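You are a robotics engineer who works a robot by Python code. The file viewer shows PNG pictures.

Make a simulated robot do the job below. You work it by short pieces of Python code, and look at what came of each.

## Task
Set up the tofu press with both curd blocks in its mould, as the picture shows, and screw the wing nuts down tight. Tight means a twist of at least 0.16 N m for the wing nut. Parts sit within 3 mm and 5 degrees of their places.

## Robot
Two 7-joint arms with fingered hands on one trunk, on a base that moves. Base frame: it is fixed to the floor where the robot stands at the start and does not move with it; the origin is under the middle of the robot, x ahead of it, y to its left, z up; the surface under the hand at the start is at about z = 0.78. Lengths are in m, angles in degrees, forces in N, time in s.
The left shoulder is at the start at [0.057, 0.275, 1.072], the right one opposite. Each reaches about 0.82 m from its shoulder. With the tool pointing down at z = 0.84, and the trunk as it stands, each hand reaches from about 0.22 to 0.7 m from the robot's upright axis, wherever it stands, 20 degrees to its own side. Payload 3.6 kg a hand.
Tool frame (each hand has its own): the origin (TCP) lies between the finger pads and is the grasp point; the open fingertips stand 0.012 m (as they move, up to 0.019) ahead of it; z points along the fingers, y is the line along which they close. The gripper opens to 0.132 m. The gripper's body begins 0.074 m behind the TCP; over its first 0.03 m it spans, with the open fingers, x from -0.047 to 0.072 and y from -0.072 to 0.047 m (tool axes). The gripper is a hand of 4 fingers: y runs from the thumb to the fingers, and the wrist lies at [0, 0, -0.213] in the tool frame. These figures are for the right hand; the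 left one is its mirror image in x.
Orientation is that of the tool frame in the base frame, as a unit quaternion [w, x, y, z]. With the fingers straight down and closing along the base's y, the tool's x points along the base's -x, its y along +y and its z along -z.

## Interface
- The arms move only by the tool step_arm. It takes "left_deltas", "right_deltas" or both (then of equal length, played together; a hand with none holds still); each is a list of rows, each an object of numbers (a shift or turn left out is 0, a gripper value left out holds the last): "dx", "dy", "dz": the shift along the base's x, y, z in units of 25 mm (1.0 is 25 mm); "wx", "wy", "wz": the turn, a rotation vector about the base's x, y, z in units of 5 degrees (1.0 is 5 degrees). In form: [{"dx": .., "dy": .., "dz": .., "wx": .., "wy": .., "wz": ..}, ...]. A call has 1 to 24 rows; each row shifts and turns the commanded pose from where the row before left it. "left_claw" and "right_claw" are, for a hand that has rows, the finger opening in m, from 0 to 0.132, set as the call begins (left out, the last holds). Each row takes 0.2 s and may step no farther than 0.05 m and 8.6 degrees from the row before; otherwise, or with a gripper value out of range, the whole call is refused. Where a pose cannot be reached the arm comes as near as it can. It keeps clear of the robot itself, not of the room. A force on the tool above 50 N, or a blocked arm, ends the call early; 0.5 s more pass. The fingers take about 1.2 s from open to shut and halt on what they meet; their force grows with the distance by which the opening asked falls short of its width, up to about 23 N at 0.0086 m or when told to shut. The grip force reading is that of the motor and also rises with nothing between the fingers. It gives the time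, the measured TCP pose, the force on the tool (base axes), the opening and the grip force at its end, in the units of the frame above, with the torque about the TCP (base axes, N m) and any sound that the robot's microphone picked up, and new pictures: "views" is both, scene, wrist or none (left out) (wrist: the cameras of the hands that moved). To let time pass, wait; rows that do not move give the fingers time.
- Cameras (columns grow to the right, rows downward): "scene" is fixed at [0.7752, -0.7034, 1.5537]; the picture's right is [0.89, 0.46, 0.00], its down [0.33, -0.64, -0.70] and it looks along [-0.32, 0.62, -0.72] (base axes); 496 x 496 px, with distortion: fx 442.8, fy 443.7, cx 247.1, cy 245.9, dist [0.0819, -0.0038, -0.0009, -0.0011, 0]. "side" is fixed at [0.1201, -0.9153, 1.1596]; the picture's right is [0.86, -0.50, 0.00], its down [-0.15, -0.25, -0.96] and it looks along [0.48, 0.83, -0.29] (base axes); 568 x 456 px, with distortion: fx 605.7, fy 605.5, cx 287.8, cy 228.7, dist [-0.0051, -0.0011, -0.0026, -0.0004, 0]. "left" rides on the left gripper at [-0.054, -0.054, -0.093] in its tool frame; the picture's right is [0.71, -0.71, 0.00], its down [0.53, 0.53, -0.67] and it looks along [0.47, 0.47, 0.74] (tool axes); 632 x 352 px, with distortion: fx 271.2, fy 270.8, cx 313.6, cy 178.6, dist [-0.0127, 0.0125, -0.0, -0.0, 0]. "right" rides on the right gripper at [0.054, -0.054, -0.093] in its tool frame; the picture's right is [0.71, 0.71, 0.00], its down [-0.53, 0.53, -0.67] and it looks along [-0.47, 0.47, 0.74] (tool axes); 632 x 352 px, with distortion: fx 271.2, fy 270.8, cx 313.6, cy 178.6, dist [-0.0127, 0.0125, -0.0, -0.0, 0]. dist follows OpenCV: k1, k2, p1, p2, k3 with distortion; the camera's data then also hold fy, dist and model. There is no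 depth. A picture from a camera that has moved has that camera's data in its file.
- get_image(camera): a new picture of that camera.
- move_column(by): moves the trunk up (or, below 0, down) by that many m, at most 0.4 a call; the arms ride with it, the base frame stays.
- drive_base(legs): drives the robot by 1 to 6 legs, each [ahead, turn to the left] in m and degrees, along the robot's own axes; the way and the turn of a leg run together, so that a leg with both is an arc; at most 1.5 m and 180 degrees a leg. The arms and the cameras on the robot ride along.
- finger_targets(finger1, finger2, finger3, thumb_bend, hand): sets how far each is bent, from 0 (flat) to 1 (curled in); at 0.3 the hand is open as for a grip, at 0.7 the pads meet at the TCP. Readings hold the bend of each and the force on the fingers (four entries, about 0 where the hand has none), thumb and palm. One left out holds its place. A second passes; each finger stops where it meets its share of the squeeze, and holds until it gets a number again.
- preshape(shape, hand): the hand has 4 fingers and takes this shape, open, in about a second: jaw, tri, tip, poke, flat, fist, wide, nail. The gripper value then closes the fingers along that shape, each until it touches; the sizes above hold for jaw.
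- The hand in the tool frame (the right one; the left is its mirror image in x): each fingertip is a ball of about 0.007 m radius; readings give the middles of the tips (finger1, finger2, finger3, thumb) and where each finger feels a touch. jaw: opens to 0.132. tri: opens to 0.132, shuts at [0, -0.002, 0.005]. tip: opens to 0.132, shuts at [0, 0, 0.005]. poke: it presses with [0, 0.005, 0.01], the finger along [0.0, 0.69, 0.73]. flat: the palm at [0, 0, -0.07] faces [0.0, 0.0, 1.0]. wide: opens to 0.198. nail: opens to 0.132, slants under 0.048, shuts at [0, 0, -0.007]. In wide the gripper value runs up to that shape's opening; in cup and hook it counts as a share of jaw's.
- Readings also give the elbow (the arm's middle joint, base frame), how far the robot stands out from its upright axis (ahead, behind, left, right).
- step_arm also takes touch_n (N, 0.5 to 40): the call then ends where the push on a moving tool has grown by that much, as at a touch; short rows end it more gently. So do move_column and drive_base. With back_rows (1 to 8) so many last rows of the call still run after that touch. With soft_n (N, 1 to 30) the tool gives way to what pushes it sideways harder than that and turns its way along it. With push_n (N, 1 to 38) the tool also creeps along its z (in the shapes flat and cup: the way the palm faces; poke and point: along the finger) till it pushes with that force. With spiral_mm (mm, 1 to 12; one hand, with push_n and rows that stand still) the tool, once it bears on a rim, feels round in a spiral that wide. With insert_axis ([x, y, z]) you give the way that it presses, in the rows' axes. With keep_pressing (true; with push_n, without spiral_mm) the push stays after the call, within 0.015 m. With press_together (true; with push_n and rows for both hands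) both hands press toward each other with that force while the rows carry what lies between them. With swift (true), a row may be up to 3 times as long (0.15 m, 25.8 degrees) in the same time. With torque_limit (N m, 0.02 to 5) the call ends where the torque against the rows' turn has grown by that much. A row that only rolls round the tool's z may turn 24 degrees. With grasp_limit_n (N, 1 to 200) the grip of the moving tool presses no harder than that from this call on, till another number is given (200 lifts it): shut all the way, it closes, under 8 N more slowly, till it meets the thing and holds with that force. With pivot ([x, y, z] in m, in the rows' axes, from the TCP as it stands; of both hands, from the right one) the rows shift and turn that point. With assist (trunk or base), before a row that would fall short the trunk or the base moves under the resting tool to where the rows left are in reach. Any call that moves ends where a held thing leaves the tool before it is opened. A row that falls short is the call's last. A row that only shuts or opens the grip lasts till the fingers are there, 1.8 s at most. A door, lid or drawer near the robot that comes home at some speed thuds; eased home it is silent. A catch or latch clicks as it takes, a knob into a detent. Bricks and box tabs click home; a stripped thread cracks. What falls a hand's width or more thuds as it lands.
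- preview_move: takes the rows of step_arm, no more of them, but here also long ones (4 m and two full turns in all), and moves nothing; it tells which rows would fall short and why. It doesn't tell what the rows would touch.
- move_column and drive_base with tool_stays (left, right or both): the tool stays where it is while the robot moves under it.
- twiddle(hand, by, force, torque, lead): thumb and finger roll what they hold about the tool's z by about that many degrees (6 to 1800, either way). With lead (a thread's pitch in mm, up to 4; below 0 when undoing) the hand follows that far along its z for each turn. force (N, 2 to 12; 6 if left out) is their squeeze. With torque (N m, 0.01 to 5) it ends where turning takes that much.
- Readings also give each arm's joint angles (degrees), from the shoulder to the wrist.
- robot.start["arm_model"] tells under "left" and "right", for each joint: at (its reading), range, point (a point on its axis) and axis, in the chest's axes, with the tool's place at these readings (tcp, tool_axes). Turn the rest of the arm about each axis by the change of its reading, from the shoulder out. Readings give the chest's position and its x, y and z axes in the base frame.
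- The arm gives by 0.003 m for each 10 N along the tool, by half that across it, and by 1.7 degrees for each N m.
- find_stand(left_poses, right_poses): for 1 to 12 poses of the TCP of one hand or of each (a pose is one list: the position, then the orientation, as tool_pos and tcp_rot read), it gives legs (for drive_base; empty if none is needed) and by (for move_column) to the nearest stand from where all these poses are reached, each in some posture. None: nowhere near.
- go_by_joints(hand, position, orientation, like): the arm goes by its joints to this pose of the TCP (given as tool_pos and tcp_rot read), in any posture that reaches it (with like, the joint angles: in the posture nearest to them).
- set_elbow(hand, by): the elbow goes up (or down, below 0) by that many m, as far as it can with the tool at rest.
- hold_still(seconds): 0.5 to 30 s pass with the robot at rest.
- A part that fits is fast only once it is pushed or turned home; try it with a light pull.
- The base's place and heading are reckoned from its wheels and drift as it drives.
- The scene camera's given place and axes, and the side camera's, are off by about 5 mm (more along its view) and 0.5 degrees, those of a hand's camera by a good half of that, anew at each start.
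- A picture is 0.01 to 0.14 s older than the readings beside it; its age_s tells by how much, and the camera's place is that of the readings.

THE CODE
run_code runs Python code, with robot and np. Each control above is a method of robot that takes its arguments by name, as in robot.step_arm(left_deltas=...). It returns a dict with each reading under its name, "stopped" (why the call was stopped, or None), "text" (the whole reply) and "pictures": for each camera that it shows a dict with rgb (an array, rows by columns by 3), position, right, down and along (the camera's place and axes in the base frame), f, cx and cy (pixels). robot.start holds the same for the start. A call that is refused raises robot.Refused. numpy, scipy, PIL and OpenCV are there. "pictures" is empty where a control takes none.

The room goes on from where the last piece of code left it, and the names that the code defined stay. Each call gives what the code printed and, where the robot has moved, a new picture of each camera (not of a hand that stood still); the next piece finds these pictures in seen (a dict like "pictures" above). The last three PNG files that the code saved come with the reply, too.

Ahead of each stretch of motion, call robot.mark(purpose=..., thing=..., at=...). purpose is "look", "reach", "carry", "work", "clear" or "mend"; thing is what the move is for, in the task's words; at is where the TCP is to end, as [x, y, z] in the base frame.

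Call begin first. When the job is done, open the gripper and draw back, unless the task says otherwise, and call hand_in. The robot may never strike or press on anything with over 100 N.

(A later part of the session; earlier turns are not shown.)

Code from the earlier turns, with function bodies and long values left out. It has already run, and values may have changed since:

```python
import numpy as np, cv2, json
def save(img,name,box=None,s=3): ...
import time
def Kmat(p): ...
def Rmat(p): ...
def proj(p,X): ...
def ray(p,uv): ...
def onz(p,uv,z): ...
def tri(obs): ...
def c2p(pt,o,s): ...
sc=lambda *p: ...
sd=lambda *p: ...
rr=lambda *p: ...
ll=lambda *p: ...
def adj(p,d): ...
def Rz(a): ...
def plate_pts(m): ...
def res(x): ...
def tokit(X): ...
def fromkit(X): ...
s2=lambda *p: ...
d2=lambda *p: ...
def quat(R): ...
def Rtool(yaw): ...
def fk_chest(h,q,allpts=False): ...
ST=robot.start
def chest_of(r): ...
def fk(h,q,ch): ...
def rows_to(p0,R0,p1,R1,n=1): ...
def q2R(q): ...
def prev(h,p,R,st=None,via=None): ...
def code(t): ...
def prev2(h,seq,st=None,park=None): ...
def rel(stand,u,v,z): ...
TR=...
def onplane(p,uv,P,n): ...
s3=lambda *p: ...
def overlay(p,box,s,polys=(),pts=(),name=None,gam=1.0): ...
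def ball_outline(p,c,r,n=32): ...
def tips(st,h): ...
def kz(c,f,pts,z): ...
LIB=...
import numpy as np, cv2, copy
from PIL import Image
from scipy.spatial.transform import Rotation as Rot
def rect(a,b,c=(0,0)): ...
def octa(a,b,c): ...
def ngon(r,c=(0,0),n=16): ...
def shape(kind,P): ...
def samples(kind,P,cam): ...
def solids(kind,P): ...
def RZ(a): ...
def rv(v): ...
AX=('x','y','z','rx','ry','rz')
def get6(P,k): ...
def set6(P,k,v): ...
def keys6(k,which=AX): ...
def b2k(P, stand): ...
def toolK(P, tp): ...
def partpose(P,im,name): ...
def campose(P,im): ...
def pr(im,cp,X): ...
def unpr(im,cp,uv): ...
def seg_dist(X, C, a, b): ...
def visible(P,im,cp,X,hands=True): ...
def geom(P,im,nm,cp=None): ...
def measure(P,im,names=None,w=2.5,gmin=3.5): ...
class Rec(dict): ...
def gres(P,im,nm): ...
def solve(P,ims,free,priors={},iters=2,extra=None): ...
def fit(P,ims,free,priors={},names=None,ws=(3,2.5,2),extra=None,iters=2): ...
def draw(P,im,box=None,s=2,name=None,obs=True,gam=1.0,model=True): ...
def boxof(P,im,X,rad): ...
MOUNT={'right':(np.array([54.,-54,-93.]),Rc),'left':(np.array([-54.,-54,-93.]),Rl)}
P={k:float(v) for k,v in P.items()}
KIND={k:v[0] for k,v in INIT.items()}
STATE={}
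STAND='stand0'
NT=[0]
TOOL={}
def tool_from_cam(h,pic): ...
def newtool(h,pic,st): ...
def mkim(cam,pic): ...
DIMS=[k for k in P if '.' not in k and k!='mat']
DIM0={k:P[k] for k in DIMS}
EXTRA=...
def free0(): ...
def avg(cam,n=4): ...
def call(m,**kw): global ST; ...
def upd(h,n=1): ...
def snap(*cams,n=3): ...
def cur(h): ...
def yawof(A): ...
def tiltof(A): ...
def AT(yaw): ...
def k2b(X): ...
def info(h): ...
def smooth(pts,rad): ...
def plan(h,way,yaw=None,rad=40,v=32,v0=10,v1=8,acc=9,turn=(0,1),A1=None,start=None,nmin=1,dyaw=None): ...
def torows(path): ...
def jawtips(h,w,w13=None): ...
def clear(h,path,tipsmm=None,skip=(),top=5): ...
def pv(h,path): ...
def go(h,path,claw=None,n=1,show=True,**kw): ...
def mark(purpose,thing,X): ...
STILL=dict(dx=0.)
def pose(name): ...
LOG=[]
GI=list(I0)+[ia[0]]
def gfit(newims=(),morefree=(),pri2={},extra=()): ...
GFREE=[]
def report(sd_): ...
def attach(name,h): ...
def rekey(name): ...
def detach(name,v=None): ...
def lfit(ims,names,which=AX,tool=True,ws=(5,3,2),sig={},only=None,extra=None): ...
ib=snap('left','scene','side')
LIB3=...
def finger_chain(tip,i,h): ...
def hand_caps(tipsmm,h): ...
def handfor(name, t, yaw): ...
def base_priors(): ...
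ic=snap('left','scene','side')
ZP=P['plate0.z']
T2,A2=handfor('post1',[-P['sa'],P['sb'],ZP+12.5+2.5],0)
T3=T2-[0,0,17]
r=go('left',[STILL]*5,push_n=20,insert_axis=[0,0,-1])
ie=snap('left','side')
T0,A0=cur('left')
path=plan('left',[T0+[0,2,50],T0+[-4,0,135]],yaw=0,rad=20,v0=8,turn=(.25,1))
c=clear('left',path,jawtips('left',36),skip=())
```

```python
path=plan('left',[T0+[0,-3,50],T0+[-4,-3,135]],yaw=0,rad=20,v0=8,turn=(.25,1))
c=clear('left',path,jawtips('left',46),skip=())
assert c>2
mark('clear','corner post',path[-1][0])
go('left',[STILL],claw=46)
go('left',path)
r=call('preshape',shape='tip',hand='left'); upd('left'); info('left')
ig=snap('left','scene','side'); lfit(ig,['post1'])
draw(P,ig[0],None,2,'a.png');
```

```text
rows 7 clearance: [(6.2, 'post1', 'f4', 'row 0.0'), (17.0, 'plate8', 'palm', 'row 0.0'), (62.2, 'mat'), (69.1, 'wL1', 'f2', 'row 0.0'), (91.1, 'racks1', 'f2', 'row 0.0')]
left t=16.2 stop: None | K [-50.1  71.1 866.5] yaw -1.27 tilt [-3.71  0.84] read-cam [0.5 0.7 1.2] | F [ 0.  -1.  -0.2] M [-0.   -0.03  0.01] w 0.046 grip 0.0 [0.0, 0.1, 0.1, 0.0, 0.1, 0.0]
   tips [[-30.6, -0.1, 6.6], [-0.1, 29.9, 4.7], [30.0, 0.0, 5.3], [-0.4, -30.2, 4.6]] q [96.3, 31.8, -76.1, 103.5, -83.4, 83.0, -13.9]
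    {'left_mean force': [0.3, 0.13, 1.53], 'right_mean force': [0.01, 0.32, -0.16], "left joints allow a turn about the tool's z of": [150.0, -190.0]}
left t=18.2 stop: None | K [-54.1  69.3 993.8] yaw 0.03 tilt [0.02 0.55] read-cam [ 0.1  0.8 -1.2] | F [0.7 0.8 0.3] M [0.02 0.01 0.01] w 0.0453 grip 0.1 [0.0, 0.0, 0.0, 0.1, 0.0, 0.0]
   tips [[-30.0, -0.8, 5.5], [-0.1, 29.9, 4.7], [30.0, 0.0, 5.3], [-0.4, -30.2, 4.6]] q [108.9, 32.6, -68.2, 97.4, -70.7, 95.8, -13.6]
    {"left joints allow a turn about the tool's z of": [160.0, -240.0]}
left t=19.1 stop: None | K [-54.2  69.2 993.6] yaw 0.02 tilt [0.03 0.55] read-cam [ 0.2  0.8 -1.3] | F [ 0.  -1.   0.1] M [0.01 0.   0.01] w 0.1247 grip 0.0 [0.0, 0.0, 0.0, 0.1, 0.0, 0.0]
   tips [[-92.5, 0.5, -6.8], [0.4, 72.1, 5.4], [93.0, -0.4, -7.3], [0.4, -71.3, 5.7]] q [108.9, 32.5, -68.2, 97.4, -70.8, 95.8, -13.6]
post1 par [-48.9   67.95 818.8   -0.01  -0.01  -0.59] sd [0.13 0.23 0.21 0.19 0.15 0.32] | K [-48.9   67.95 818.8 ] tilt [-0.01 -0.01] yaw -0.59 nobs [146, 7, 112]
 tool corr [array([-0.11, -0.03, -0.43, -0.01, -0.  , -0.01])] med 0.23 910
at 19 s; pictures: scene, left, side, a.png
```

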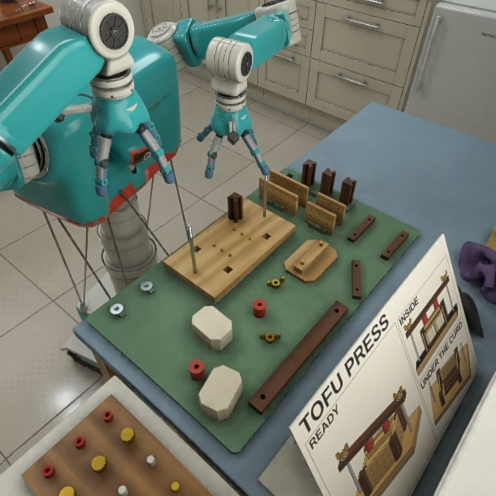

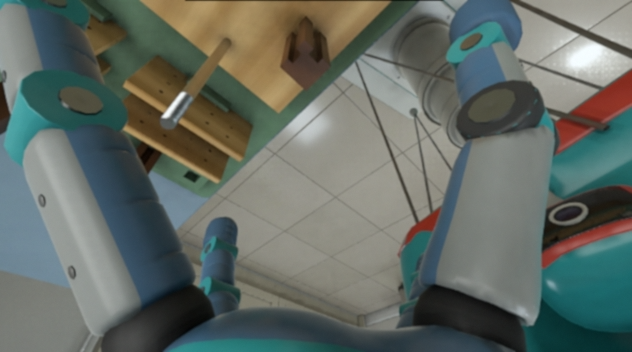

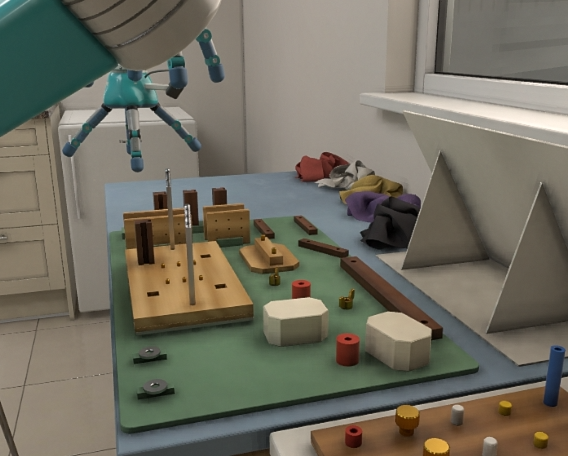

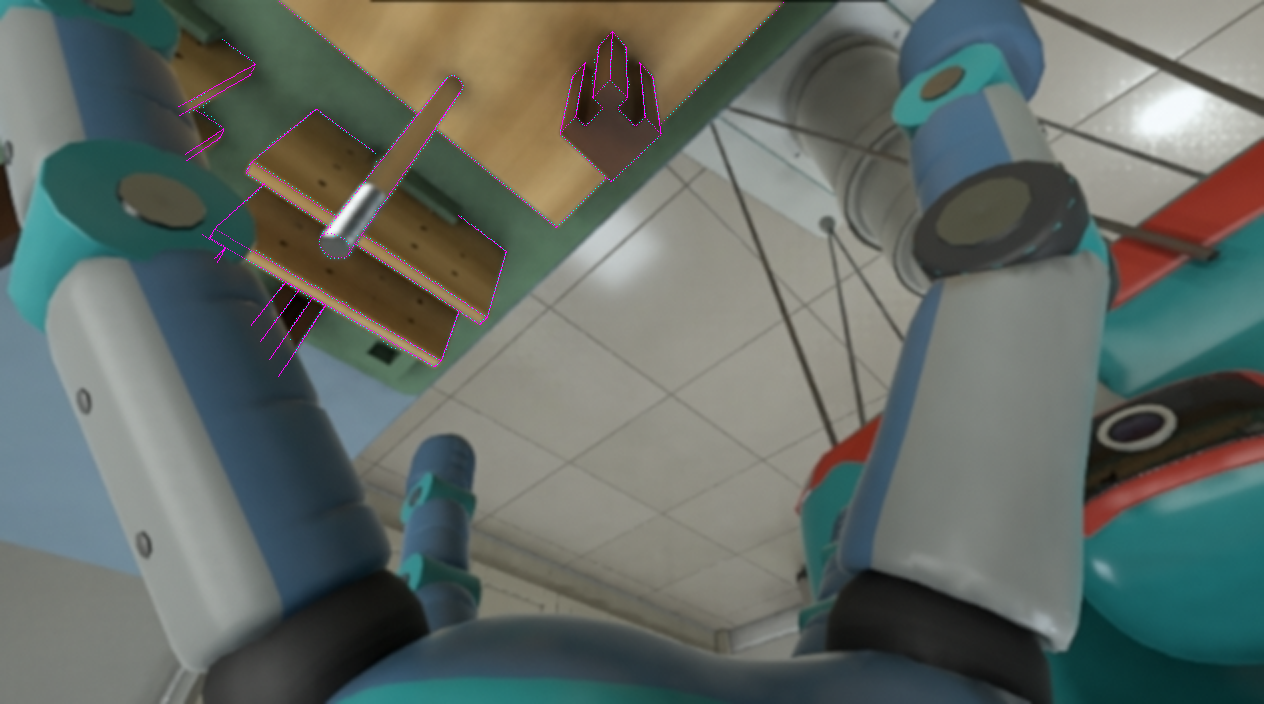

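```python
def cmdpose(h):
    r=robot.preview_move(**{h+'_deltas':[STILL]}); t=r[h+' fingertips at the last pose, as now bent (base frame)']
    t=np.array(json.loads(t) if isinstance(t,str) else t)*1000; R,c=b2k(P,STAND); T,A=cur(h)
    return ((t-c)@R.T-TOOL[h]['tips']@A.T).mean(0)
print('cmd',cmdpose('left'),cur('left')[0])
k1=STATE['post1'][0]; set6(P,k1,[-P['sa'],P['sb'],P['plate0.z'],0,0,0])
SEAT=[lambda P,k=k1:np.array([(P[k+'.x']+P['sa'])/.3,(P[k+'.y']-P['sb'])/.3,(P[k+'.z']-P['plate0.z'])/.05])]
GFREE+=keys6(k1,('x','y','z','rz'))+keys6(ic[0]['state']['post1'][0])+keys6(ib[0]['state']['post1'][0])
EXTRA+=SEAT
new=[ib[0],ic[0],ig[0],ig[1],ig[2]]; GI+=new
t=time.time(); sd_,med,n=gfit(new); print(time.time()-t,med,n); report(sd_)
for im in GI:
    if im['cam'] in MOUNT: tp=im['tool'][im['cam']]; print(tp['key'],get6(P,tp['key']).round(2),(b2k(P,'stand0')[0]@(tp['rp']-tp['p'])*1000).round(1))
R_,c_=b2k(P,'stand0'); print('robot in K',R_@(np.r_[np.array(ST['robot x, y, heading'][:2])*1000,0]-c_),ST['robot x, y, heading'])
stand=(-.326,-.010,0)
TL2=[('slB',.288,.26,.80),('slC',.272,.11,.80),('slCup',.272,.11,.90),('post2',-.002,.31,.86),('post2up',-.002,.31,.95),('sock_fr',.049,-.068,.87),('wall',-.016,.24,.85),('wallup',-.016,.24,.93),('wallR',0,-.068,.95)]
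print('L',[(n,code(prev2('left',[(rel(stand,u,v,z),Rtool(0))]))) for n,u,v,z in TL2])
print('R',[(n,code(prev2('right',[(rel(stand,u,v,z),Rtool(90))]))) for n,u,v,z in TR[3:]])
```

```text
cmd [-54.4429  69.8371 993.9968] [-54.2684  69.199  993.1185]
36.82064700126648 0.19205225069500703 9162
pl_a=79.74 pl_b=144.54 pl_t=19.67 sk=8.01 sa=48.78 sb=68.55 da=24.78 db=34.96 dr=2.60 dh=6.20 st=121.53 st_r=3.83 st_h=140.11 po_a=12.80 po_g=4.43 po_d=4.83 po_h=69.34 wl=60.24 ws=40.41 wt=3.51 wh=66.08 sl_a=9.01 sl_b=52.51 sl_h=11.43 sl_r=3.00 cu_a=39.51 cu_b=28.51 cu_c=12.69 cu_h=38.53 fo_a=42.62 fo_b=62.80 fo_c=15.85 fo_t=9.38 fo_ra=11.66 fo_rb=53.68 fo_rh=16.05 fo_p=37.58 fo_pr=3.38 fo_ph=9.00 re_r=13.62 re_i=4.05 re_h=29.24 ba_a=14.75 ba_b=144.51 ba_h=15.22 ba_r=4.57 wa_r=12.89 wa_i=4.30 wa_h=2.50 nu_r=8.99 nu_i=3.93 nu_h=11.24 mat=790.56 plate0.z=818.03 stand0.x=416.96 stand0.y=-70.00 stand0.rz=-13.57
sd mat=1.00 sb=0.16 stand0.x=1.03 stand0.y=1.03 stand0.rz=0.09
scene [ 5.14 -2.17  5.29  0.01 -0.13 -0.23]
side [-0.68  2.76  0.33  0.12  0.03 -0.25]
left [ 1.9  -1.35  1.02  0.24 -0.16 -0.22]
right [-1.5   0.8  -0.37 -0.26 -0.01 -0.1 ]
tool2 [ 0.18  0.16  0.05 -0.03  0.03 -0.01] [ 0.3 -0.1 -0.8]
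tool1 [-0.33  0.01  0.76  0.03  0.03 -0.02] [1.5 0.4 0.7]
tool4 [ 0.51 -0.34 -0.75  0.03 -0.01  0.  ] [ 0.8  0.8 -0.6]
tool8 [-0.54 -0.43 -0.42 -0.07  0.    0.02] [ 0.4  1.1 -0.3]
tool10 [0.09 0.54 1.04 0.01 0.04 0.01] [ 0.3 -0.2  1.3]
tool20 [-0.    0.03 -0.81  0.01 -0.01 -0.02] [ 0.   0.8 -1.3]
robot in K [-423.459   -31.6078    0.    ] [-0.0021, -0.0014, -0.1]
L [('slB', ' ok '), ('slC', ' ok '), ('slCup', ' ok '), ('post2', ' ok '), ('post2up', ' ok '), ('sock_fr', ' ok '), ('wall', ' ok '), ('wallup', ' ok '), ('wallR', ' ok ')]
R [('bar', ' ok '), ('barup', ' ok '), ('curdB', ' ok '), ('curd', ' ok '), ('nut1', ' ok '), ('studL', ' ok '), ('studLup', ' ok '), ('studR', ' ok '), ('barplace', ' ok ')]
at 19 s; pictures: scene, side
```

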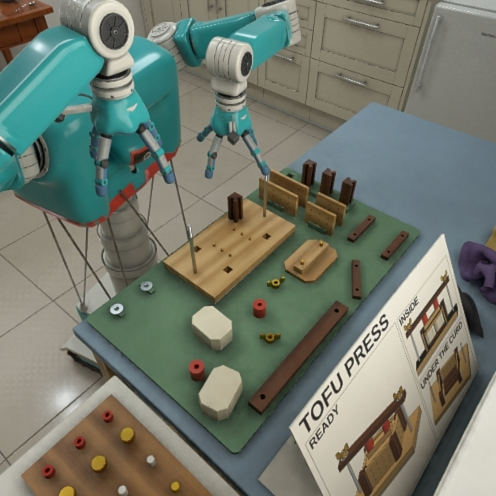

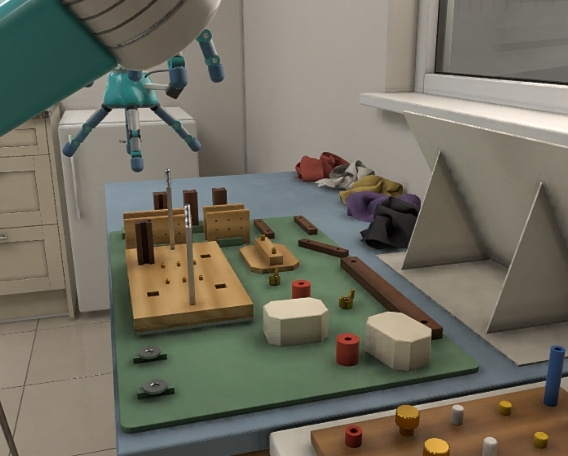

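```python
def newtool(h,pic,st):
    p,A=tool_from_cam(h,pic); NT[0]+=1; key='tool%d'%NT[0]; set6(P,key,np.zeros(6))
    rp=np.array(st[h+'_tool_pos']); rR=q2R(st[h+'_tcp_rot'])
    old=TOOL.get(h)
    tp=dict(key=key,stand=STAND,p=(p+rp)/2,cp=p,R=Rot.from_rotvec(Rot.from_matrix(rR@A.T).as_rotvec()*.4).as_matrix()@A,tips=np.array(st[h+'_fingertips'])*1000,elbow=np.array(st[h+'_elbow']),rp=rp,rR=rR,q=st[h+'_joint angles'])
    TOOL[h]=tp
for im in GI:
    for tp in im['tool'].values():
        if 'cp' not in tp:
            tp['cp']=tp['p']; d=(tp['rp']-tp['p'])/2; tp['p']=tp['p']+d; v=get6(P,tp['key']); v[:3]-=b2k(P,'stand0')[0]@d*1000; set6(P,tp['key'],v)
def base_priors():
    pri={k:(DIM0[k],1.5 if DIM0[k]<30 else 3) for k in DIMS}
    for c in ('scene','side','left','right'):
        sp,sr=(4,.4) if c in('scene','side') else (1.6,.22)
        for a in AX: pri['cam_%s.%s'%(c,a)]=(0,sp if len(a)==1 else sr)
    for k in P:
        if k.startswith('tool'): pri[k]=(0,0.45 if k[-2]=='.' else 0.07)
    return pri
mark('reach','slat',[272,109,803])
r=call('drive_base',legs=[[0.075,0],[0.025,-13.5]])
print(r['stopped'],r['robot x, y, heading'],r['stands out'],r['chest position'])
for a in ('x','y','rz'): P['stand1.'+a]=P['stand0.'+a]
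STAND='stand1'
upd('left');upd('right');info('left');info('right')
ih=snap('left','right','scene','side')
draw(P,ih[0],None,2,'a.png');draw(P,ih[1],None,2,'b.png');
```

```text
None [0.099, 0.0056, -13.2] [0.485, 0.253, 0.36, 0.557] [0.1179, 0.0039, 1.0486]
left t=21.6 stop: None | K [ 56.7  16.3 992.8] yaw -13.03 tilt [0.38 0.42] read-cam [-0.   0.5  0.9] | F [ 0.1  0.1 -0.5] M [-0.02  0.01  0.02] w 0.1319 grip 0.0 [0.1, 0.0, 0.0, 0.1, 0.0, 0.0]
   tips [[-95.6, 0.2, -9.9], [0.3, 73.0, 5.1], [96.4, 0.0, -9.5], [0.2, -72.8, 5.9]] q [109.0, 32.4, -68.3, 97.2, -70.8, 95.9, -13.6]
right t=21.6 stop: None | K [  13.8 -245.1 1126.8] yaw 0.60 tilt [0.02 0.1 ] read-cam [ 0.1 -0.2 -0.4] | F [ 1.  -0.9  0.9] M [ 0.03 -0.02  0.01] w 0.1317 grip 0.0 [0.0, 0.1, 0.0, 0.0, 0.1, 0.0]
   tips [[72.0, -0.3, 4.7], [-0.2, 72.1, 5.8], [-72.8, 0.6, 4.9], [0.1, -73.2, 5.8]] q [108.0, 73.3, -51.4, 110.9, -52.1, 115.1, 164.6]
at 22 s; pictures: scene, right, left, side, a.png, b.png
```

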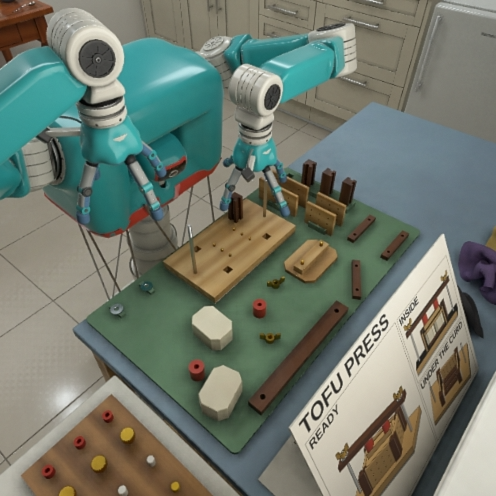

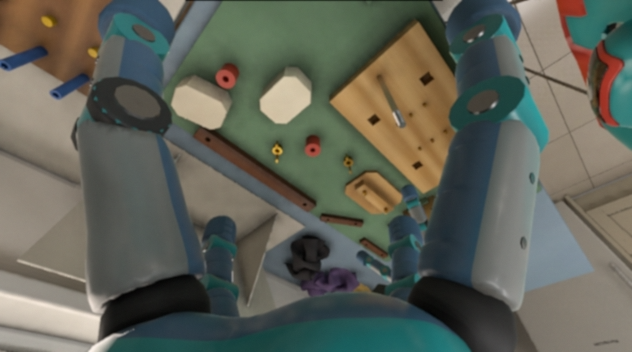

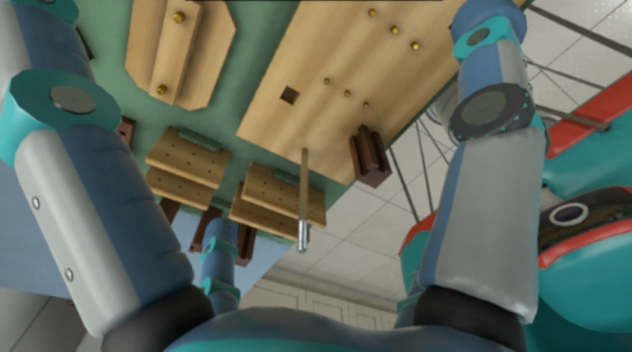

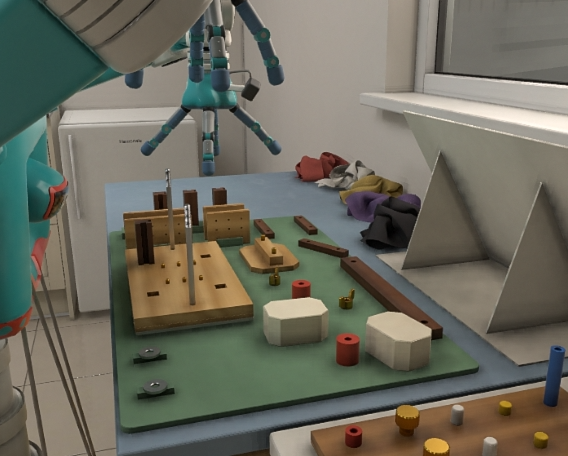

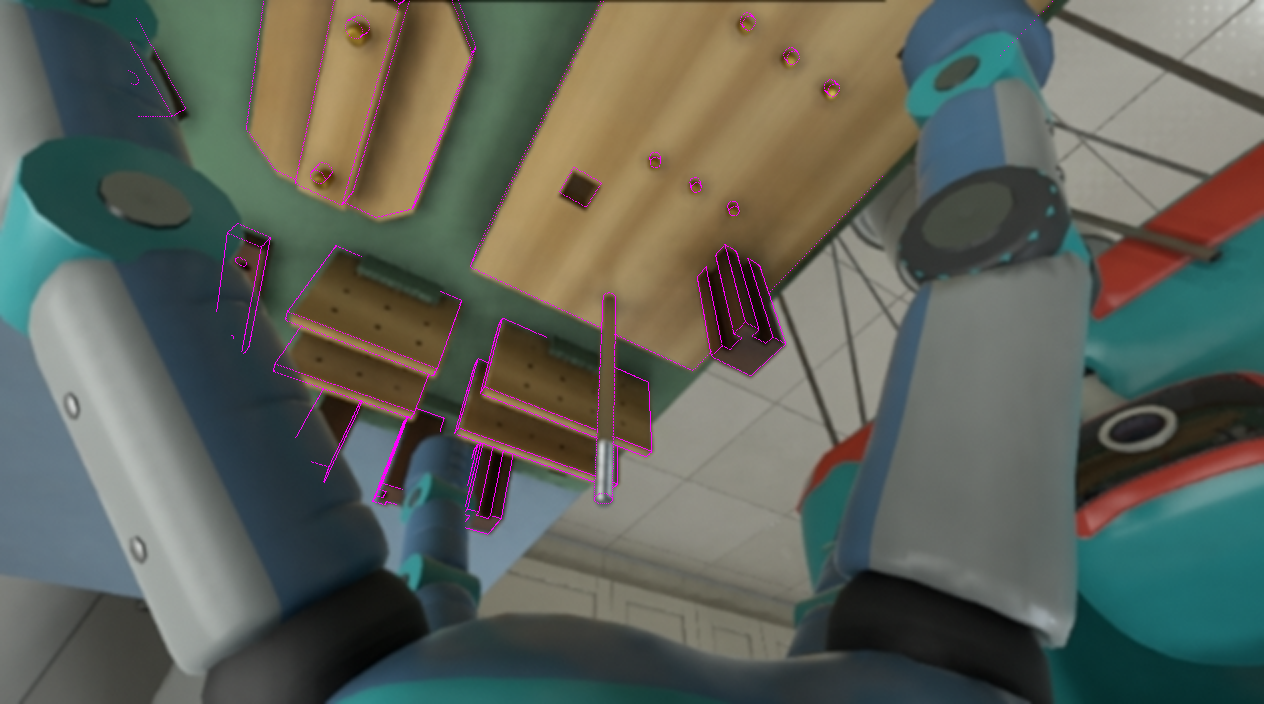

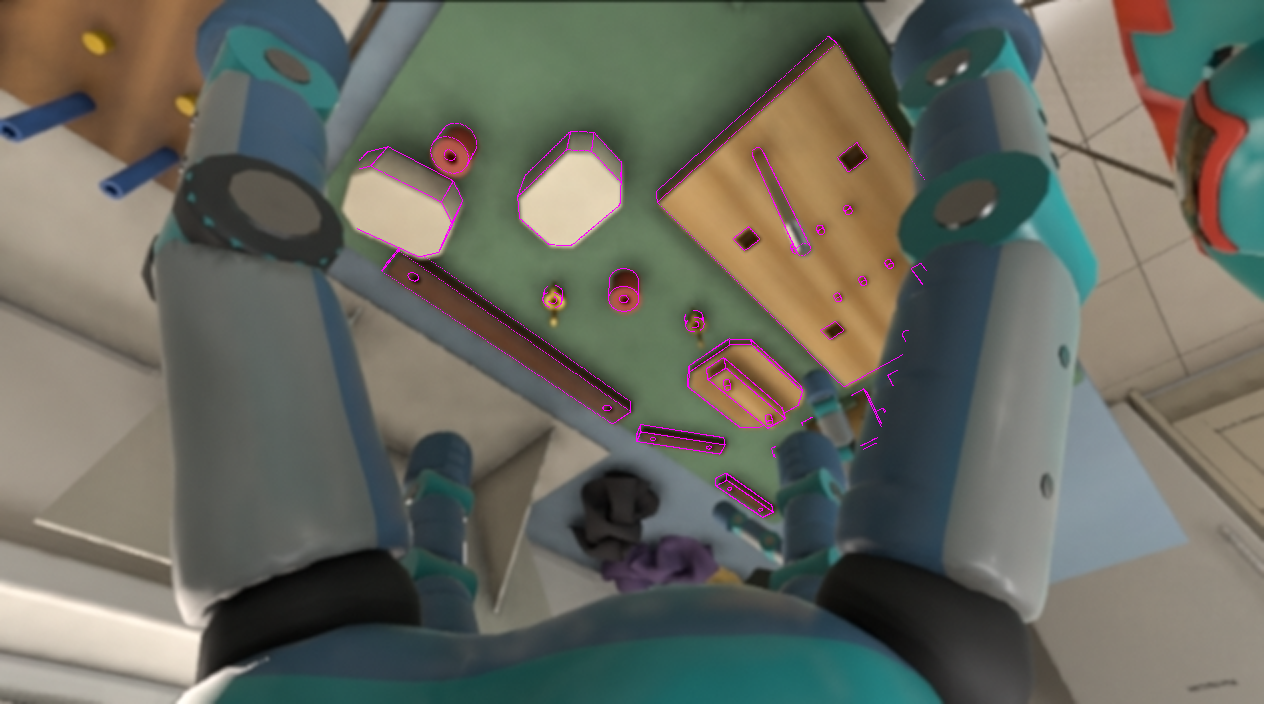

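```python
LIB=LIB.replace("ok&=seg_dist(X,cp[0],T+A@a,T+A@b)>r+0.7","ok&=seg_dist(X,cp[0],T+A@a,T+A@b)>r+(2.5 if (im['cam']==h and a[2]<-20) else 1.0)")
LIB=LIB.replace("    if kind=='racks':","    if kind=='obst': return [('x',rect(a,b,(u,v)),z0,z1) for u,v,a,b,z0,z1 in OBST]\n    if kind=='racks':")
exec(LIB); exec(LIB3); OBST=[]
GFREE+=['stand1.x','stand1.y','stand1.rz']
new=[ih[0],ih[1]]; GI+=new
t=time.time(); sd_,med,n=gfit(new,extra=[lambda P:np.array([(P['stand1.x']-P['stand0.x'])/3,(P['stand1.y']-P['stand0.y'])/3])]); print(time.time()-t,med,n); report(sd_)
def trik(obs):
    A=np.zeros((3,3));b=np.zeros(3)
    for im,uv in obs:
        cp=campose(P,im); d=unpr(im,cp,[uv])[0]; M=np.eye(3)-np.outer(d,d); A+=M; b+=M@cp[0]
    X=np.linalg.solve(A,b); return X.round(1),[np.round(pr(im,campose(P,im),X[None])[0]-uv,1).tolist() for im,uv in obs]
def onzk(im,uv,z):
    cp=campose(P,im); d=unpr(im,cp,uv); return (cp[0]+d*((z-cp[0][2])/d[:,2])[:,None]).round(1)
print('card top left',trik([(ih[2],(443.4,233.6)),(ih[3],(404,111)),(ih[1],(248.5,305))]))
Xc=trik([(ih[2],(443.4,233.6)),(ih[3],(404,111))])[0]; print(Xc,'top right',onzk(ih[2],[(289.4,427.4)],Xc[2]))
print('card foot',onzk(ih[3],[(377,255),(402,268),(487,332)],786).tolist())
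print('black cloth',onzk(ih[1],[(287,265),(292,240),(312,236),(328,243)],795).tolist(),onzk(ih[3],[(361,232),(362,240),(380,248)],795).tolist())
print('purple',onzk(ih[1],[(302,287),(330,268),(355,272)],800).tolist(),onzk(ih[2],[(459,255),(462,277)],800).tolist())
```

```text
Traceback (most recent call last):
  File "code27", line 7, in <module>
    t=time.time(); sd_,med,n=gfit(new,extra=[lambda P:np.array([(P['stand1.x']-P['stand0.x'])/3,(P['stand1.y']-P['stand0.y'])/3])]); print(time.time()-t,med,n); report(sd_)
                             ~~~~^^^^^^^^^^^^^^^^^^^^^^^^^^^^^^^^^^^^^^^^^^^^^^^^^^^^^^^^^^^^^^^^^^^^^^^^^^^^^^^^^^^^^^^^^^^^^^^^^^
  File "code15", line 10, in gfit
    out=solve(P,GI,fr,{**GPRI,**pri},1 if w==3 else 2,EXTRA+list(extra))
IndexError: index 1329 is out of bounds for axis 0 with size 1328
at 22 s; pictures: none, as the robot has not moved
```

```python
LIB=LIB.replace("_NS={}","_NS=globals().get('_NS',{})")
for im in GI: measure(P,im,None,2.2*(1 if im['cam'] in ('scene','side') else 1.5))
EXTRA.append(lambda P:np.array([(P['stand1.x']-P['stand0.x'])/3,(P['stand1.y']-P['stand0.y'])/3]))
t=time.time(); sd_,med,n=gfit(new); print(time.time()-t,med,n); report(sd_)
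def trik(obs):
    A=np.zeros((3,3));b=np.zeros(3)
    for im,uv in obs:
        cp=campose(P,im); d=unpr(im,cp,[uv])[0]; M=np.eye(3)-np.outer(d,d); A+=M; b+=M@cp[0]
    X=np.linalg.solve(A,b); return X.round(1),[np.round(pr(im,campose(P,im),X[None])[0]-uv,1).tolist() for im,uv in obs]
def onzk(im,uv,z):
    cp=campose(P,im); d=unpr(im,cp,uv); return (cp[0]+d*((z-cp[0][2])/d[:,2])[:,None]).round(1)
print('card top left',trik([(ih[2],(443.4,233.6)),(ih[3],(404,111)),(ih[1],(248.5,305))]))
Xc=trik([(ih[2],(443.4,233.6)),(ih[3],(404,111))])[0]; print(Xc,'top right',onzk(ih[2],[(289.4,427.4)],Xc[2]))
print('card foot',onzk(ih[3],[(377,255),(402,268),(487,332)],786).tolist())
print('black cloth',onzk(ih[1],[(287,265),(292,240),(312,236),(328,243)],795).tolist(),onzk(ih[3],[(361,232),(362,240),(380,248)],795).tolist())
print('purple',onzk(ih[1],[(302,287),(330,268),(355,272)],800).tolist(),onzk(ih[2],[(459,255),(462,277)],800).tolist())
```

```text
39.841874837875366 0.19044356047549502 11387
pl_a=79.79 pl_b=144.68 pl_t=19.64 sk=7.95 sa=48.76 sb=68.71 da=24.86 db=35.22 dr=2.58 dh=5.07 st=121.66 st_r=3.81 st_h=140.14 po_a=12.80 po_g=4.43 po_d=4.83 po_h=69.30 wl=60.26 ws=40.31 wt=3.59 wh=65.93 sl_a=9.00 sl_b=52.64 sl_h=11.34 sl_r=2.89 cu_a=39.52 cu_b=28.51 cu_c=12.69 cu_h=38.56 fo_a=42.44 fo_b=62.79 fo_c=15.69 fo_t=9.42 fo_ra=11.74 fo_rb=53.86 fo_rh=16.05 fo_p=38.17 fo_pr=3.43 fo_ph=9.00 re_r=13.64 re_i=4.04 re_h=29.25 ba_a=14.73 ba_b=144.67 ba_h=15.24 ba_r=4.53 wa_r=12.89 wa_i=4.38 wa_h=2.50 nu_r=8.97 nu_i=3.93 nu_h=11.16 mat=790.61 plate0.z=818.15 stand0.x=417.28 stand0.y=-69.34 stand0.rz=-13.57 stand1.x=416.95 stand1.y=-67.88 stand1.rz=-13.19
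sd mat=0.97 sb=0.13 stand0.x=0.97 stand0.y=0.96 stand0.rz=0.08 stand1.x=1.05 stand1.y=1.05 stand1.rz=0.10
scene [ 5.09 -2.15  5.68  0.01 -0.17 -0.23]
side [-0.42  3.03  0.41  0.11  0.03 -0.26]
left [ 2.   -0.77  0.89  0.25 -0.13 -0.22]
right [-1.77  1.42 -0.62 -0.26 -0.01 -0.1 ]
card top left (array([ 398. ,   13.1, 1042.3]), [[-22.4, 20.4], [12.1, 5.4], [15.2, 28.4]])
[ 406.4   74.8 1045.2] top right [[ 403.4 -342.6 1045.2]]
card foot [[364.2, 68.1, 786.0], [377.2, -6.3, 786.0], [375.1, -259.8, 786.0]]
black cloth [[521.4, 154.3, 795.0], [419.5, 82.0, 795.0], [370.0, 107.0, 795.0], [361.8, 158.9, 795.0]] [[380.5, 180.8, 795.0], [361.9, 132.6, 795.0], [374.8, 78.7, 795.0]]
purple [[580.7, 271.4, 800.0], [438.1, 249.5, 800.0], [400.7, 319.6, 800.0]] [[415.6, 321.4, 800.0], [446.7, 261.2, 800.0]]
at 22 s; pictures: none, as the robot has not moved
```

```python
OBST=[(520,-134,120,212,900,1050),(520,-134,155,215,780,900),(440,130,80,60,780,845),(500,300,100,70,780,850)]
KIND['obst']='obst'; set6(P,'obst0',np.zeros(6)); STATE['obst']=('obst0',None)
for m,kw,r in LOG: print(m,r.get('left_bend'),r.get('left_gripper_width'),r['left_fingertips'][1])
def tiptips(h,w,r13=96,z13=-9.7):
    t=jawtips(h,w); sx=1 if h=='right' else -1
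    t[0]=[sx*r13,0,z13]; t[2]=[-sx*r13,0,z13]; return t
zg=P['mat']+1.3+12
for nm in ('slC','slA','slB'):
    v=get6(P,nm+'0'); print(nm,v.round(1))
    p=[(np.r_[v[:2],zg+60],AT(v[5])),(np.r_[v[:2],zg],AT(v[5]))]
    clear('left',p,tiptips('left',120),top=5); clear('left',p,tiptips('left',120,48,5),top=5)
for u in (24.8,0,-24.8):
    p=[(np.r_[u,0,P['plate0.z']+80],AT(0)),(np.r_[u,0,P['plate0.z']+13.3],AT(0))]
    clear('left',p,tiptips('left',116),top=5)
```

```text
step_arm [0.57, 0.57, 0.57, 0.56] 0.0437 [0.0007, 0.0285, 0.0049]
step_arm [0.57, 0.57, 0.57, 0.56] 0.0437 [0.0007, 0.0285, 0.0049]
step_arm [0.68, 0.65, 0.65, 0.64] 0.0201 [-0.0006, 0.0157, 0.0052]
step_arm [0.68, 0.65, 0.65, 0.64] 0.0204 [-0.0006, 0.0157, 0.0052]
step_arm [0.68, 0.65, 0.65, 0.64] 0.0206 [-0.0006, 0.0157, 0.0052]
step_arm [0.67, 0.65, 0.65, 0.64] 0.0205 [-0.0006, 0.0157, 0.0052]
step_arm [0.68, 0.65, 0.65, 0.64] 0.0213 [-0.0006, 0.0157, 0.0052]
step_arm [0.56, 0.56, 0.56, 0.56] 0.046 [-0.0001, 0.0299, 0.0047]
step_arm [0.56, 0.56, 0.56, 0.56] 0.0453 [-0.0001, 0.0299, 0.0047]
preshape [0.09, 0.31, 0.1, 0.32] 0.1247 [0.0004, 0.0721, 0.0054]
drive_base [0.06, 0.3, 0.05, 0.3] 0.1319 [0.0003, 0.073, 0.0051]
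slC [272.6 109.9 790.6   0.    0.   31.9]
  rows 1 clearance: [(-2.9, 'obst1', 'cam', 'row 1.0'), (0.5, 'mat'), (6.1, 'foll', 'f3', 'row 1.0'), (6.9, 'slC', 'f2', 'row 1.0'), (20.5, 'bar', 'f4', 'row 1.0')]
  rows 1 clearance: [(-2.9, 'obst1', 'cam', 'row 1.0'), (0.5, 'mat'), (6.9, 'slC', 'f2', 'row 1.0'), (15.0, 'foll', 'f3', 'row 1.0'), (20.5, 'bar', 'f4', 'row 1.0')]
slA [198.4 260.7 790.6   0.    0.    0. ]
  rows 1 clearance: [(0.5, 'mat'), (4.1, 'slB', 'f1', 'row 1.0'), (5.7, 'racks4', 'f3', 'row 1.0'), (6.9, 'slA', 'f2', 'row 1.0'), (7.5, 'wS2', 'f3', 'row 1.0')]
  rows 1 clearance: [(0.5, 'mat'), (2.2, 'racks4', 'f3', 'row 1.0'), (6.9, 'slA', 'f2', 'row 1.0'), (7.5, 'wS2', 'f3', 'row 1.0'), (18.7, 'slB', 'f1', 'row 1.0')]
slB [288.3 260.8 790.6   0.    0.   -0.1]
  rows 1 clearance: [(0.5, 'mat'), (4.2, 'slA', 'f3', 'row 1.0'), (6.9, 'slB', 'f2', 'row 1.0'), (8.2, 'obst3', 'f1', 'row 0.5'), (31.2, 'wS2', 'f3', 'row 0.5')]
  rows 1 clearance: [(0.5, 'mat'), (6.9, 'slB', 'f2', 'row 1.0'), (18.7, 'slA', 'f3', 'row 1.0'), (34.8, 'obst2', 'cam', 'row 1.0'), (40.8, 'slC', 'f4', 'row 1.0')]
  rows 1 clearance: [(0.5, 'plate', 'f2', 'row 1.0'), (28.1, 'mat'), (29.2, 'nut11', 'f1', 'row 1.0'), (34.6, 'post1', 'palm', 'row 1.0'), (37.6, 'foll1', 'f1', 'row 1.0')]
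  rows 1 clearance: [(0.5, 'plate', 'f2', 'row 1.0'), (24.7, 'post1', 'palm', 'row 1.0'), (28.1, 'mat'), (48.1, 'nut11', 'f1', 'row 1.0'), (53.7, 'foll1', 'f1', 'row 1.0')]
  rows 1 clearance: [(0.5, 'plate', 'f2', 'row 1.0'), (2.8, 'post1', 'f2', 'row 1.0'), (28.1, 'mat'), (69.3, 'nut12', 'f1', 'row 1.0'), (70.7, 'foll', 'f1', 'row 1.0')]
at 22 s; pictures: none, as the robot has not moved
```

```python
OBST=[(520,-134,120,212,1000,1050),(520,-134,145,130,780,1000),(440,130,82,60,780,835),(500,300,100,70,780,850)]
upd('left'); v=get6(P,'slC0')
path=plan('left',[np.r_[v[:2]+[-15,-6],935],np.r_[v[:2],852]],yaw=v[5],rad=70,turn=(0,.8))
c=clear('left',path,tiptips('left',120)); pv('left',path); assert c>5
mark('reach','slat',np.r_[v[:2],zg])
go('left',path,claw=120,grasp_limit_n=12)
call('finger_targets',finger1=0.33,hand='left')
ia=snap('left','scene','side'); info('left')
lfit(ia,['slC'],which=('x','y','rz'))
draw(P,ia[0],None,2,'a.png');
```

```text
rows 12 clearance: [(19.5, 'obst2', 'f1', 'row 12.0'), (36.7, 'foll2', 'f3', 'row 12.0'), (39.5, 'slC', 'f2', 'row 12.0'), (42.4, 'bar', 'f4', 'row 12.0'), (48.6, 'mat')]
  preview: every row is in reach
left t=24.5 stop: None | K [272.7 109.6 851.4] yaw 31.58 tilt [0.03 0.16] read-cam [-0.5 -0.5  0.2] | F [-0.6 -0.8 -1.1] M [-0.02 -0.    0.01] w 0.1209 grip 0.0 [0.0, 0.0, 0.1, 0.0, 0.1, 0.0]
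   tips [[-92.2, 0.0, -5.9], [0.0, 66.0, 5.1], [93.4, -1.0, -6.2], [-0.2, -66.9, 5.3]] q [95.2, 26.5, -80.0, 52.3, -83.2, 86.7, -14.1]
    {"left joints allow a turn about the tool's z of": [150.0, -190.0]}
left t=25.4 stop: None | K [272.3 109.8 851.6] yaw 31.59 tilt [0.02 0.14] read-cam [-0.5 -0.6  0.3] | F [ 0.5 -0.5  0.2] M [-0.01 -0.01 -0.04] w 0.0924 grip 0.1 [0.1, 0.0, 0.0, 0.0, 0.0, 0.0]
   tips [[-83.4, -0.4, -0.3], [0.0, 66.0, 5.1], [93.4, -1.0, -6.2], [-0.2, -66.9, 5.3]] q [95.2, 26.6, -80.0, 52.5, -83.2, 86.7, -13.9]
    {'left_mean force': [0.0, 0.04, 0.08], 'right_mean force': [0.19, -0.08, -0.11]}
slC par [272.55 109.94 790.61   0.     0.    31.77] sd [0.09 0.1  0.   0.   0.   0.11] | K [272.55 109.94 790.61] tilt [-0.  0.] yaw 31.77 nobs [303, 20, 69]
 tool corr [array([-2.89, -0.82,  1.  , -0.03,  0.07, -0.06])] med 0.17 1137
at 25 s; pictures: scene, left, side, a.png
```

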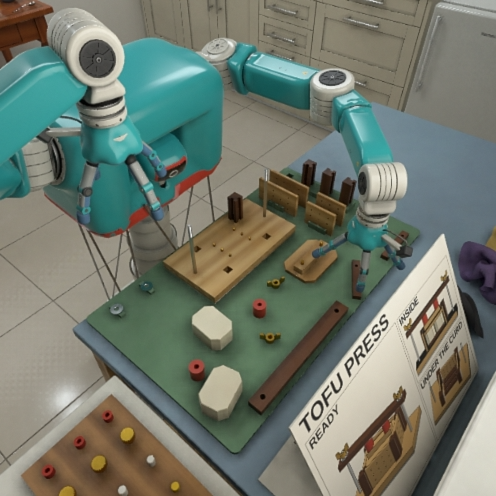

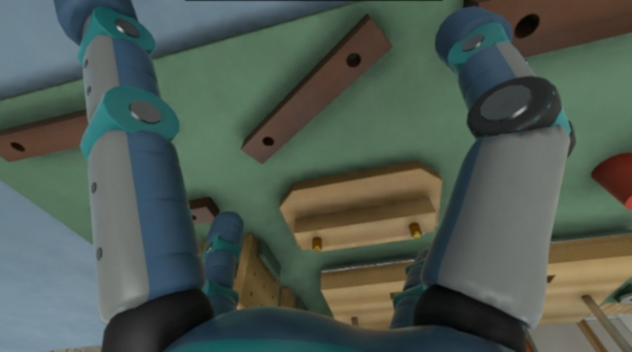

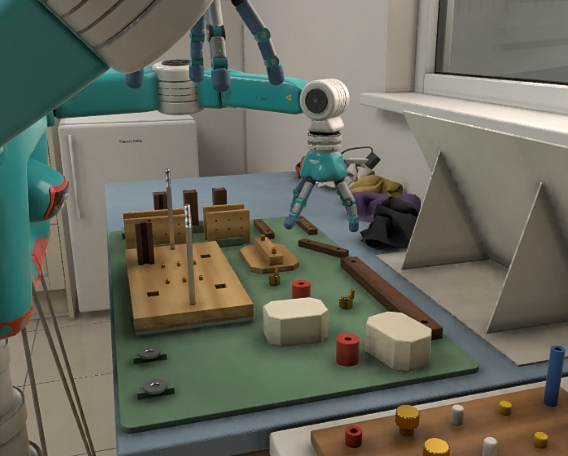

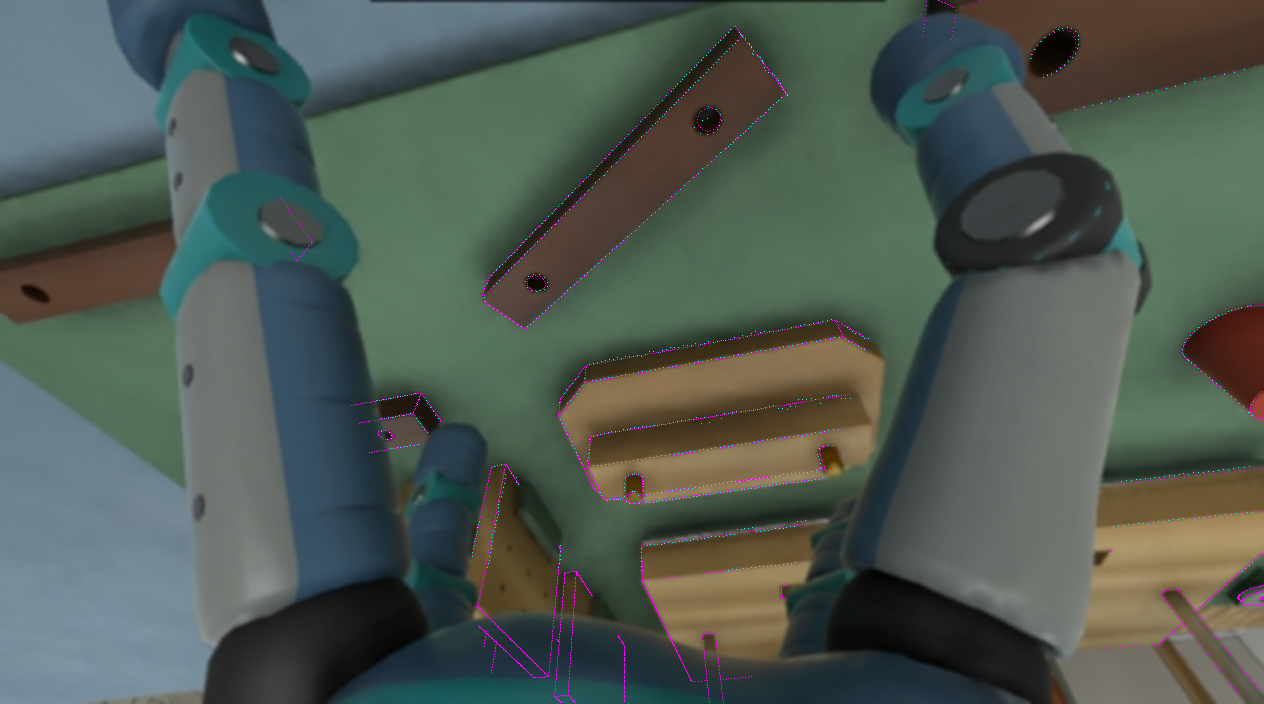

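```python
print(ST['left_bend'])
new=[ia[0]]; GI+=new
t=time.time(); sd_,med,n=gfit(new); print(time.time()-t,med,n); report(sd_)
for im in GI:
    if im['cam'] in MOUNT: tp=im['tool'][im['cam']]; print(tp['key'],toolK(P,tp)[0].round(0),get6(P,tp['key']).round(2))
print(cur('left')[0],cmdpose('left'),get6(P,'slC0'))
im=ia[2]; box=(275,140,395,260); o=draw(P,im,box,10,model=False); cp=campose(P,im); T,A=toolK(P,im['tool']['left'])
def drawhand(o,im,h,box,s):
    cp=campose(P,im); T,A=toolK(P,im['tool'][h])
    for i in range(4):
        c=finger_chain(im['tool'][h]['tips'][i],i,h)@A.T+T
        q=((pr(im,cp,c)-box[:2]+.5)*s).astype(np.int32); cv2.polylines(o,[q],False,(255,0,255),1)
        cv2.circle(o,tuple(int(x) for x in q[-1]),int(7*s*im['f']/((c[-1]-cp[0])@cp[1][2])),(255,255,0),1)
    return o
Image.fromarray(drawhand(o,im,'left',box,10)).save('a.png')
im=ia[1]; box=(300,210,420,310); Image.fromarray(drawhand(draw(P,im,box,10,model=False),im,'left',box,10)).save('b.png')
```

```text
[0.17, 0.34, 0.07, 0.34]
33.599332332611084 0.17986028354277012 12447
pl_a=80.04 pl_b=145.02 pl_t=20.03 sk=7.98 sa=48.91 sb=68.88 da=24.85 db=35.09 dr=2.63 dh=5.27 st=121.92 st_r=3.82 st_h=140.58 po_a=12.84 po_g=4.44 po_d=4.84 po_h=69.48 wl=60.41 ws=40.36 wt=3.64 wh=66.18 sl_a=8.97 sl_b=52.84 sl_h=11.36 sl_r=3.43 cu_a=39.63 cu_b=28.59 cu_c=12.73 cu_h=38.65 fo_a=42.64 fo_b=62.82 fo_c=15.85 fo_t=9.41 fo_ra=11.82 fo_rb=54.00 fo_rh=16.12 fo_p=38.04 fo_pr=3.62 fo_ph=9.01 re_r=13.68 re_i=4.06 re_h=29.33 ba_a=14.81 ba_b=145.02 ba_h=15.37 ba_r=4.72 wa_r=12.92 wa_i=4.40 wa_h=2.50 nu_r=9.00 nu_i=3.94 nu_h=11.19 mat=789.54 plate0.z=817.09 stand0.x=417.47 stand0.y=-67.49 stand0.rz=-13.57 stand1.x=417.81 stand1.y=-65.77 stand1.rz=-13.17
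sd mat=0.94 sb=0.12 stand0.x=0.71 stand0.y=0.70 stand0.rz=0.07 stand1.x=0.68 stand1.y=0.69 stand1.rz=0.08
scene [ 6.05 -2.18  6.48 -0.   -0.18 -0.23]
side [-1.2   2.56  0.22  0.1   0.02 -0.25]
left [ 2.18  1.25  1.18  0.28 -0.11 -0.24]
right [-1.78  2.75 -0.77 -0.26 -0.   -0.1 ]
tool2 [ -36. -196. 1128.] [-0.12 -0.13  0.41 -0.02  0.03  0.01]
tool1 [ -35.  129. 1102.] [-0.15  0.01  0.68  0.04  0.02 -0.01]
tool4 [-61. 309. 917.] [ 0.43  0.02 -0.64  0.   -0.01 -0.  ]
tool8 [-61. 309. 856.] [-0.41 -0.2  -0.73 -0.06  0.01  0.03]
tool10 [-47.  71. 911.] [ 0.04  0.65  0.25 -0.03 -0.    0.01]
tool20 [-54.  68. 993.] [ 0.16 -0.33 -0.39 -0.02 -0.01 -0.02]
tool23 [ 57.  11. 993.] [ 0.15 -0.24  0.17  0.01 -0.04  0.04]
tool24 [  13. -249. 1126.] [ 0.29  0.32 -0.35 -0.01 -0.01 -0.01]
tool27 [272. 107. 852.] [-0.43 -0.12  0.52 -0.01  0.09 -0.05]
[271.5729 107.3344 852.1633] [271.908  107.8847 851.9683] [273.2542 110.1939 789.5426   0.       0.      31.7977]
at 25 s; pictures: scene, side, a.png, b.png
```

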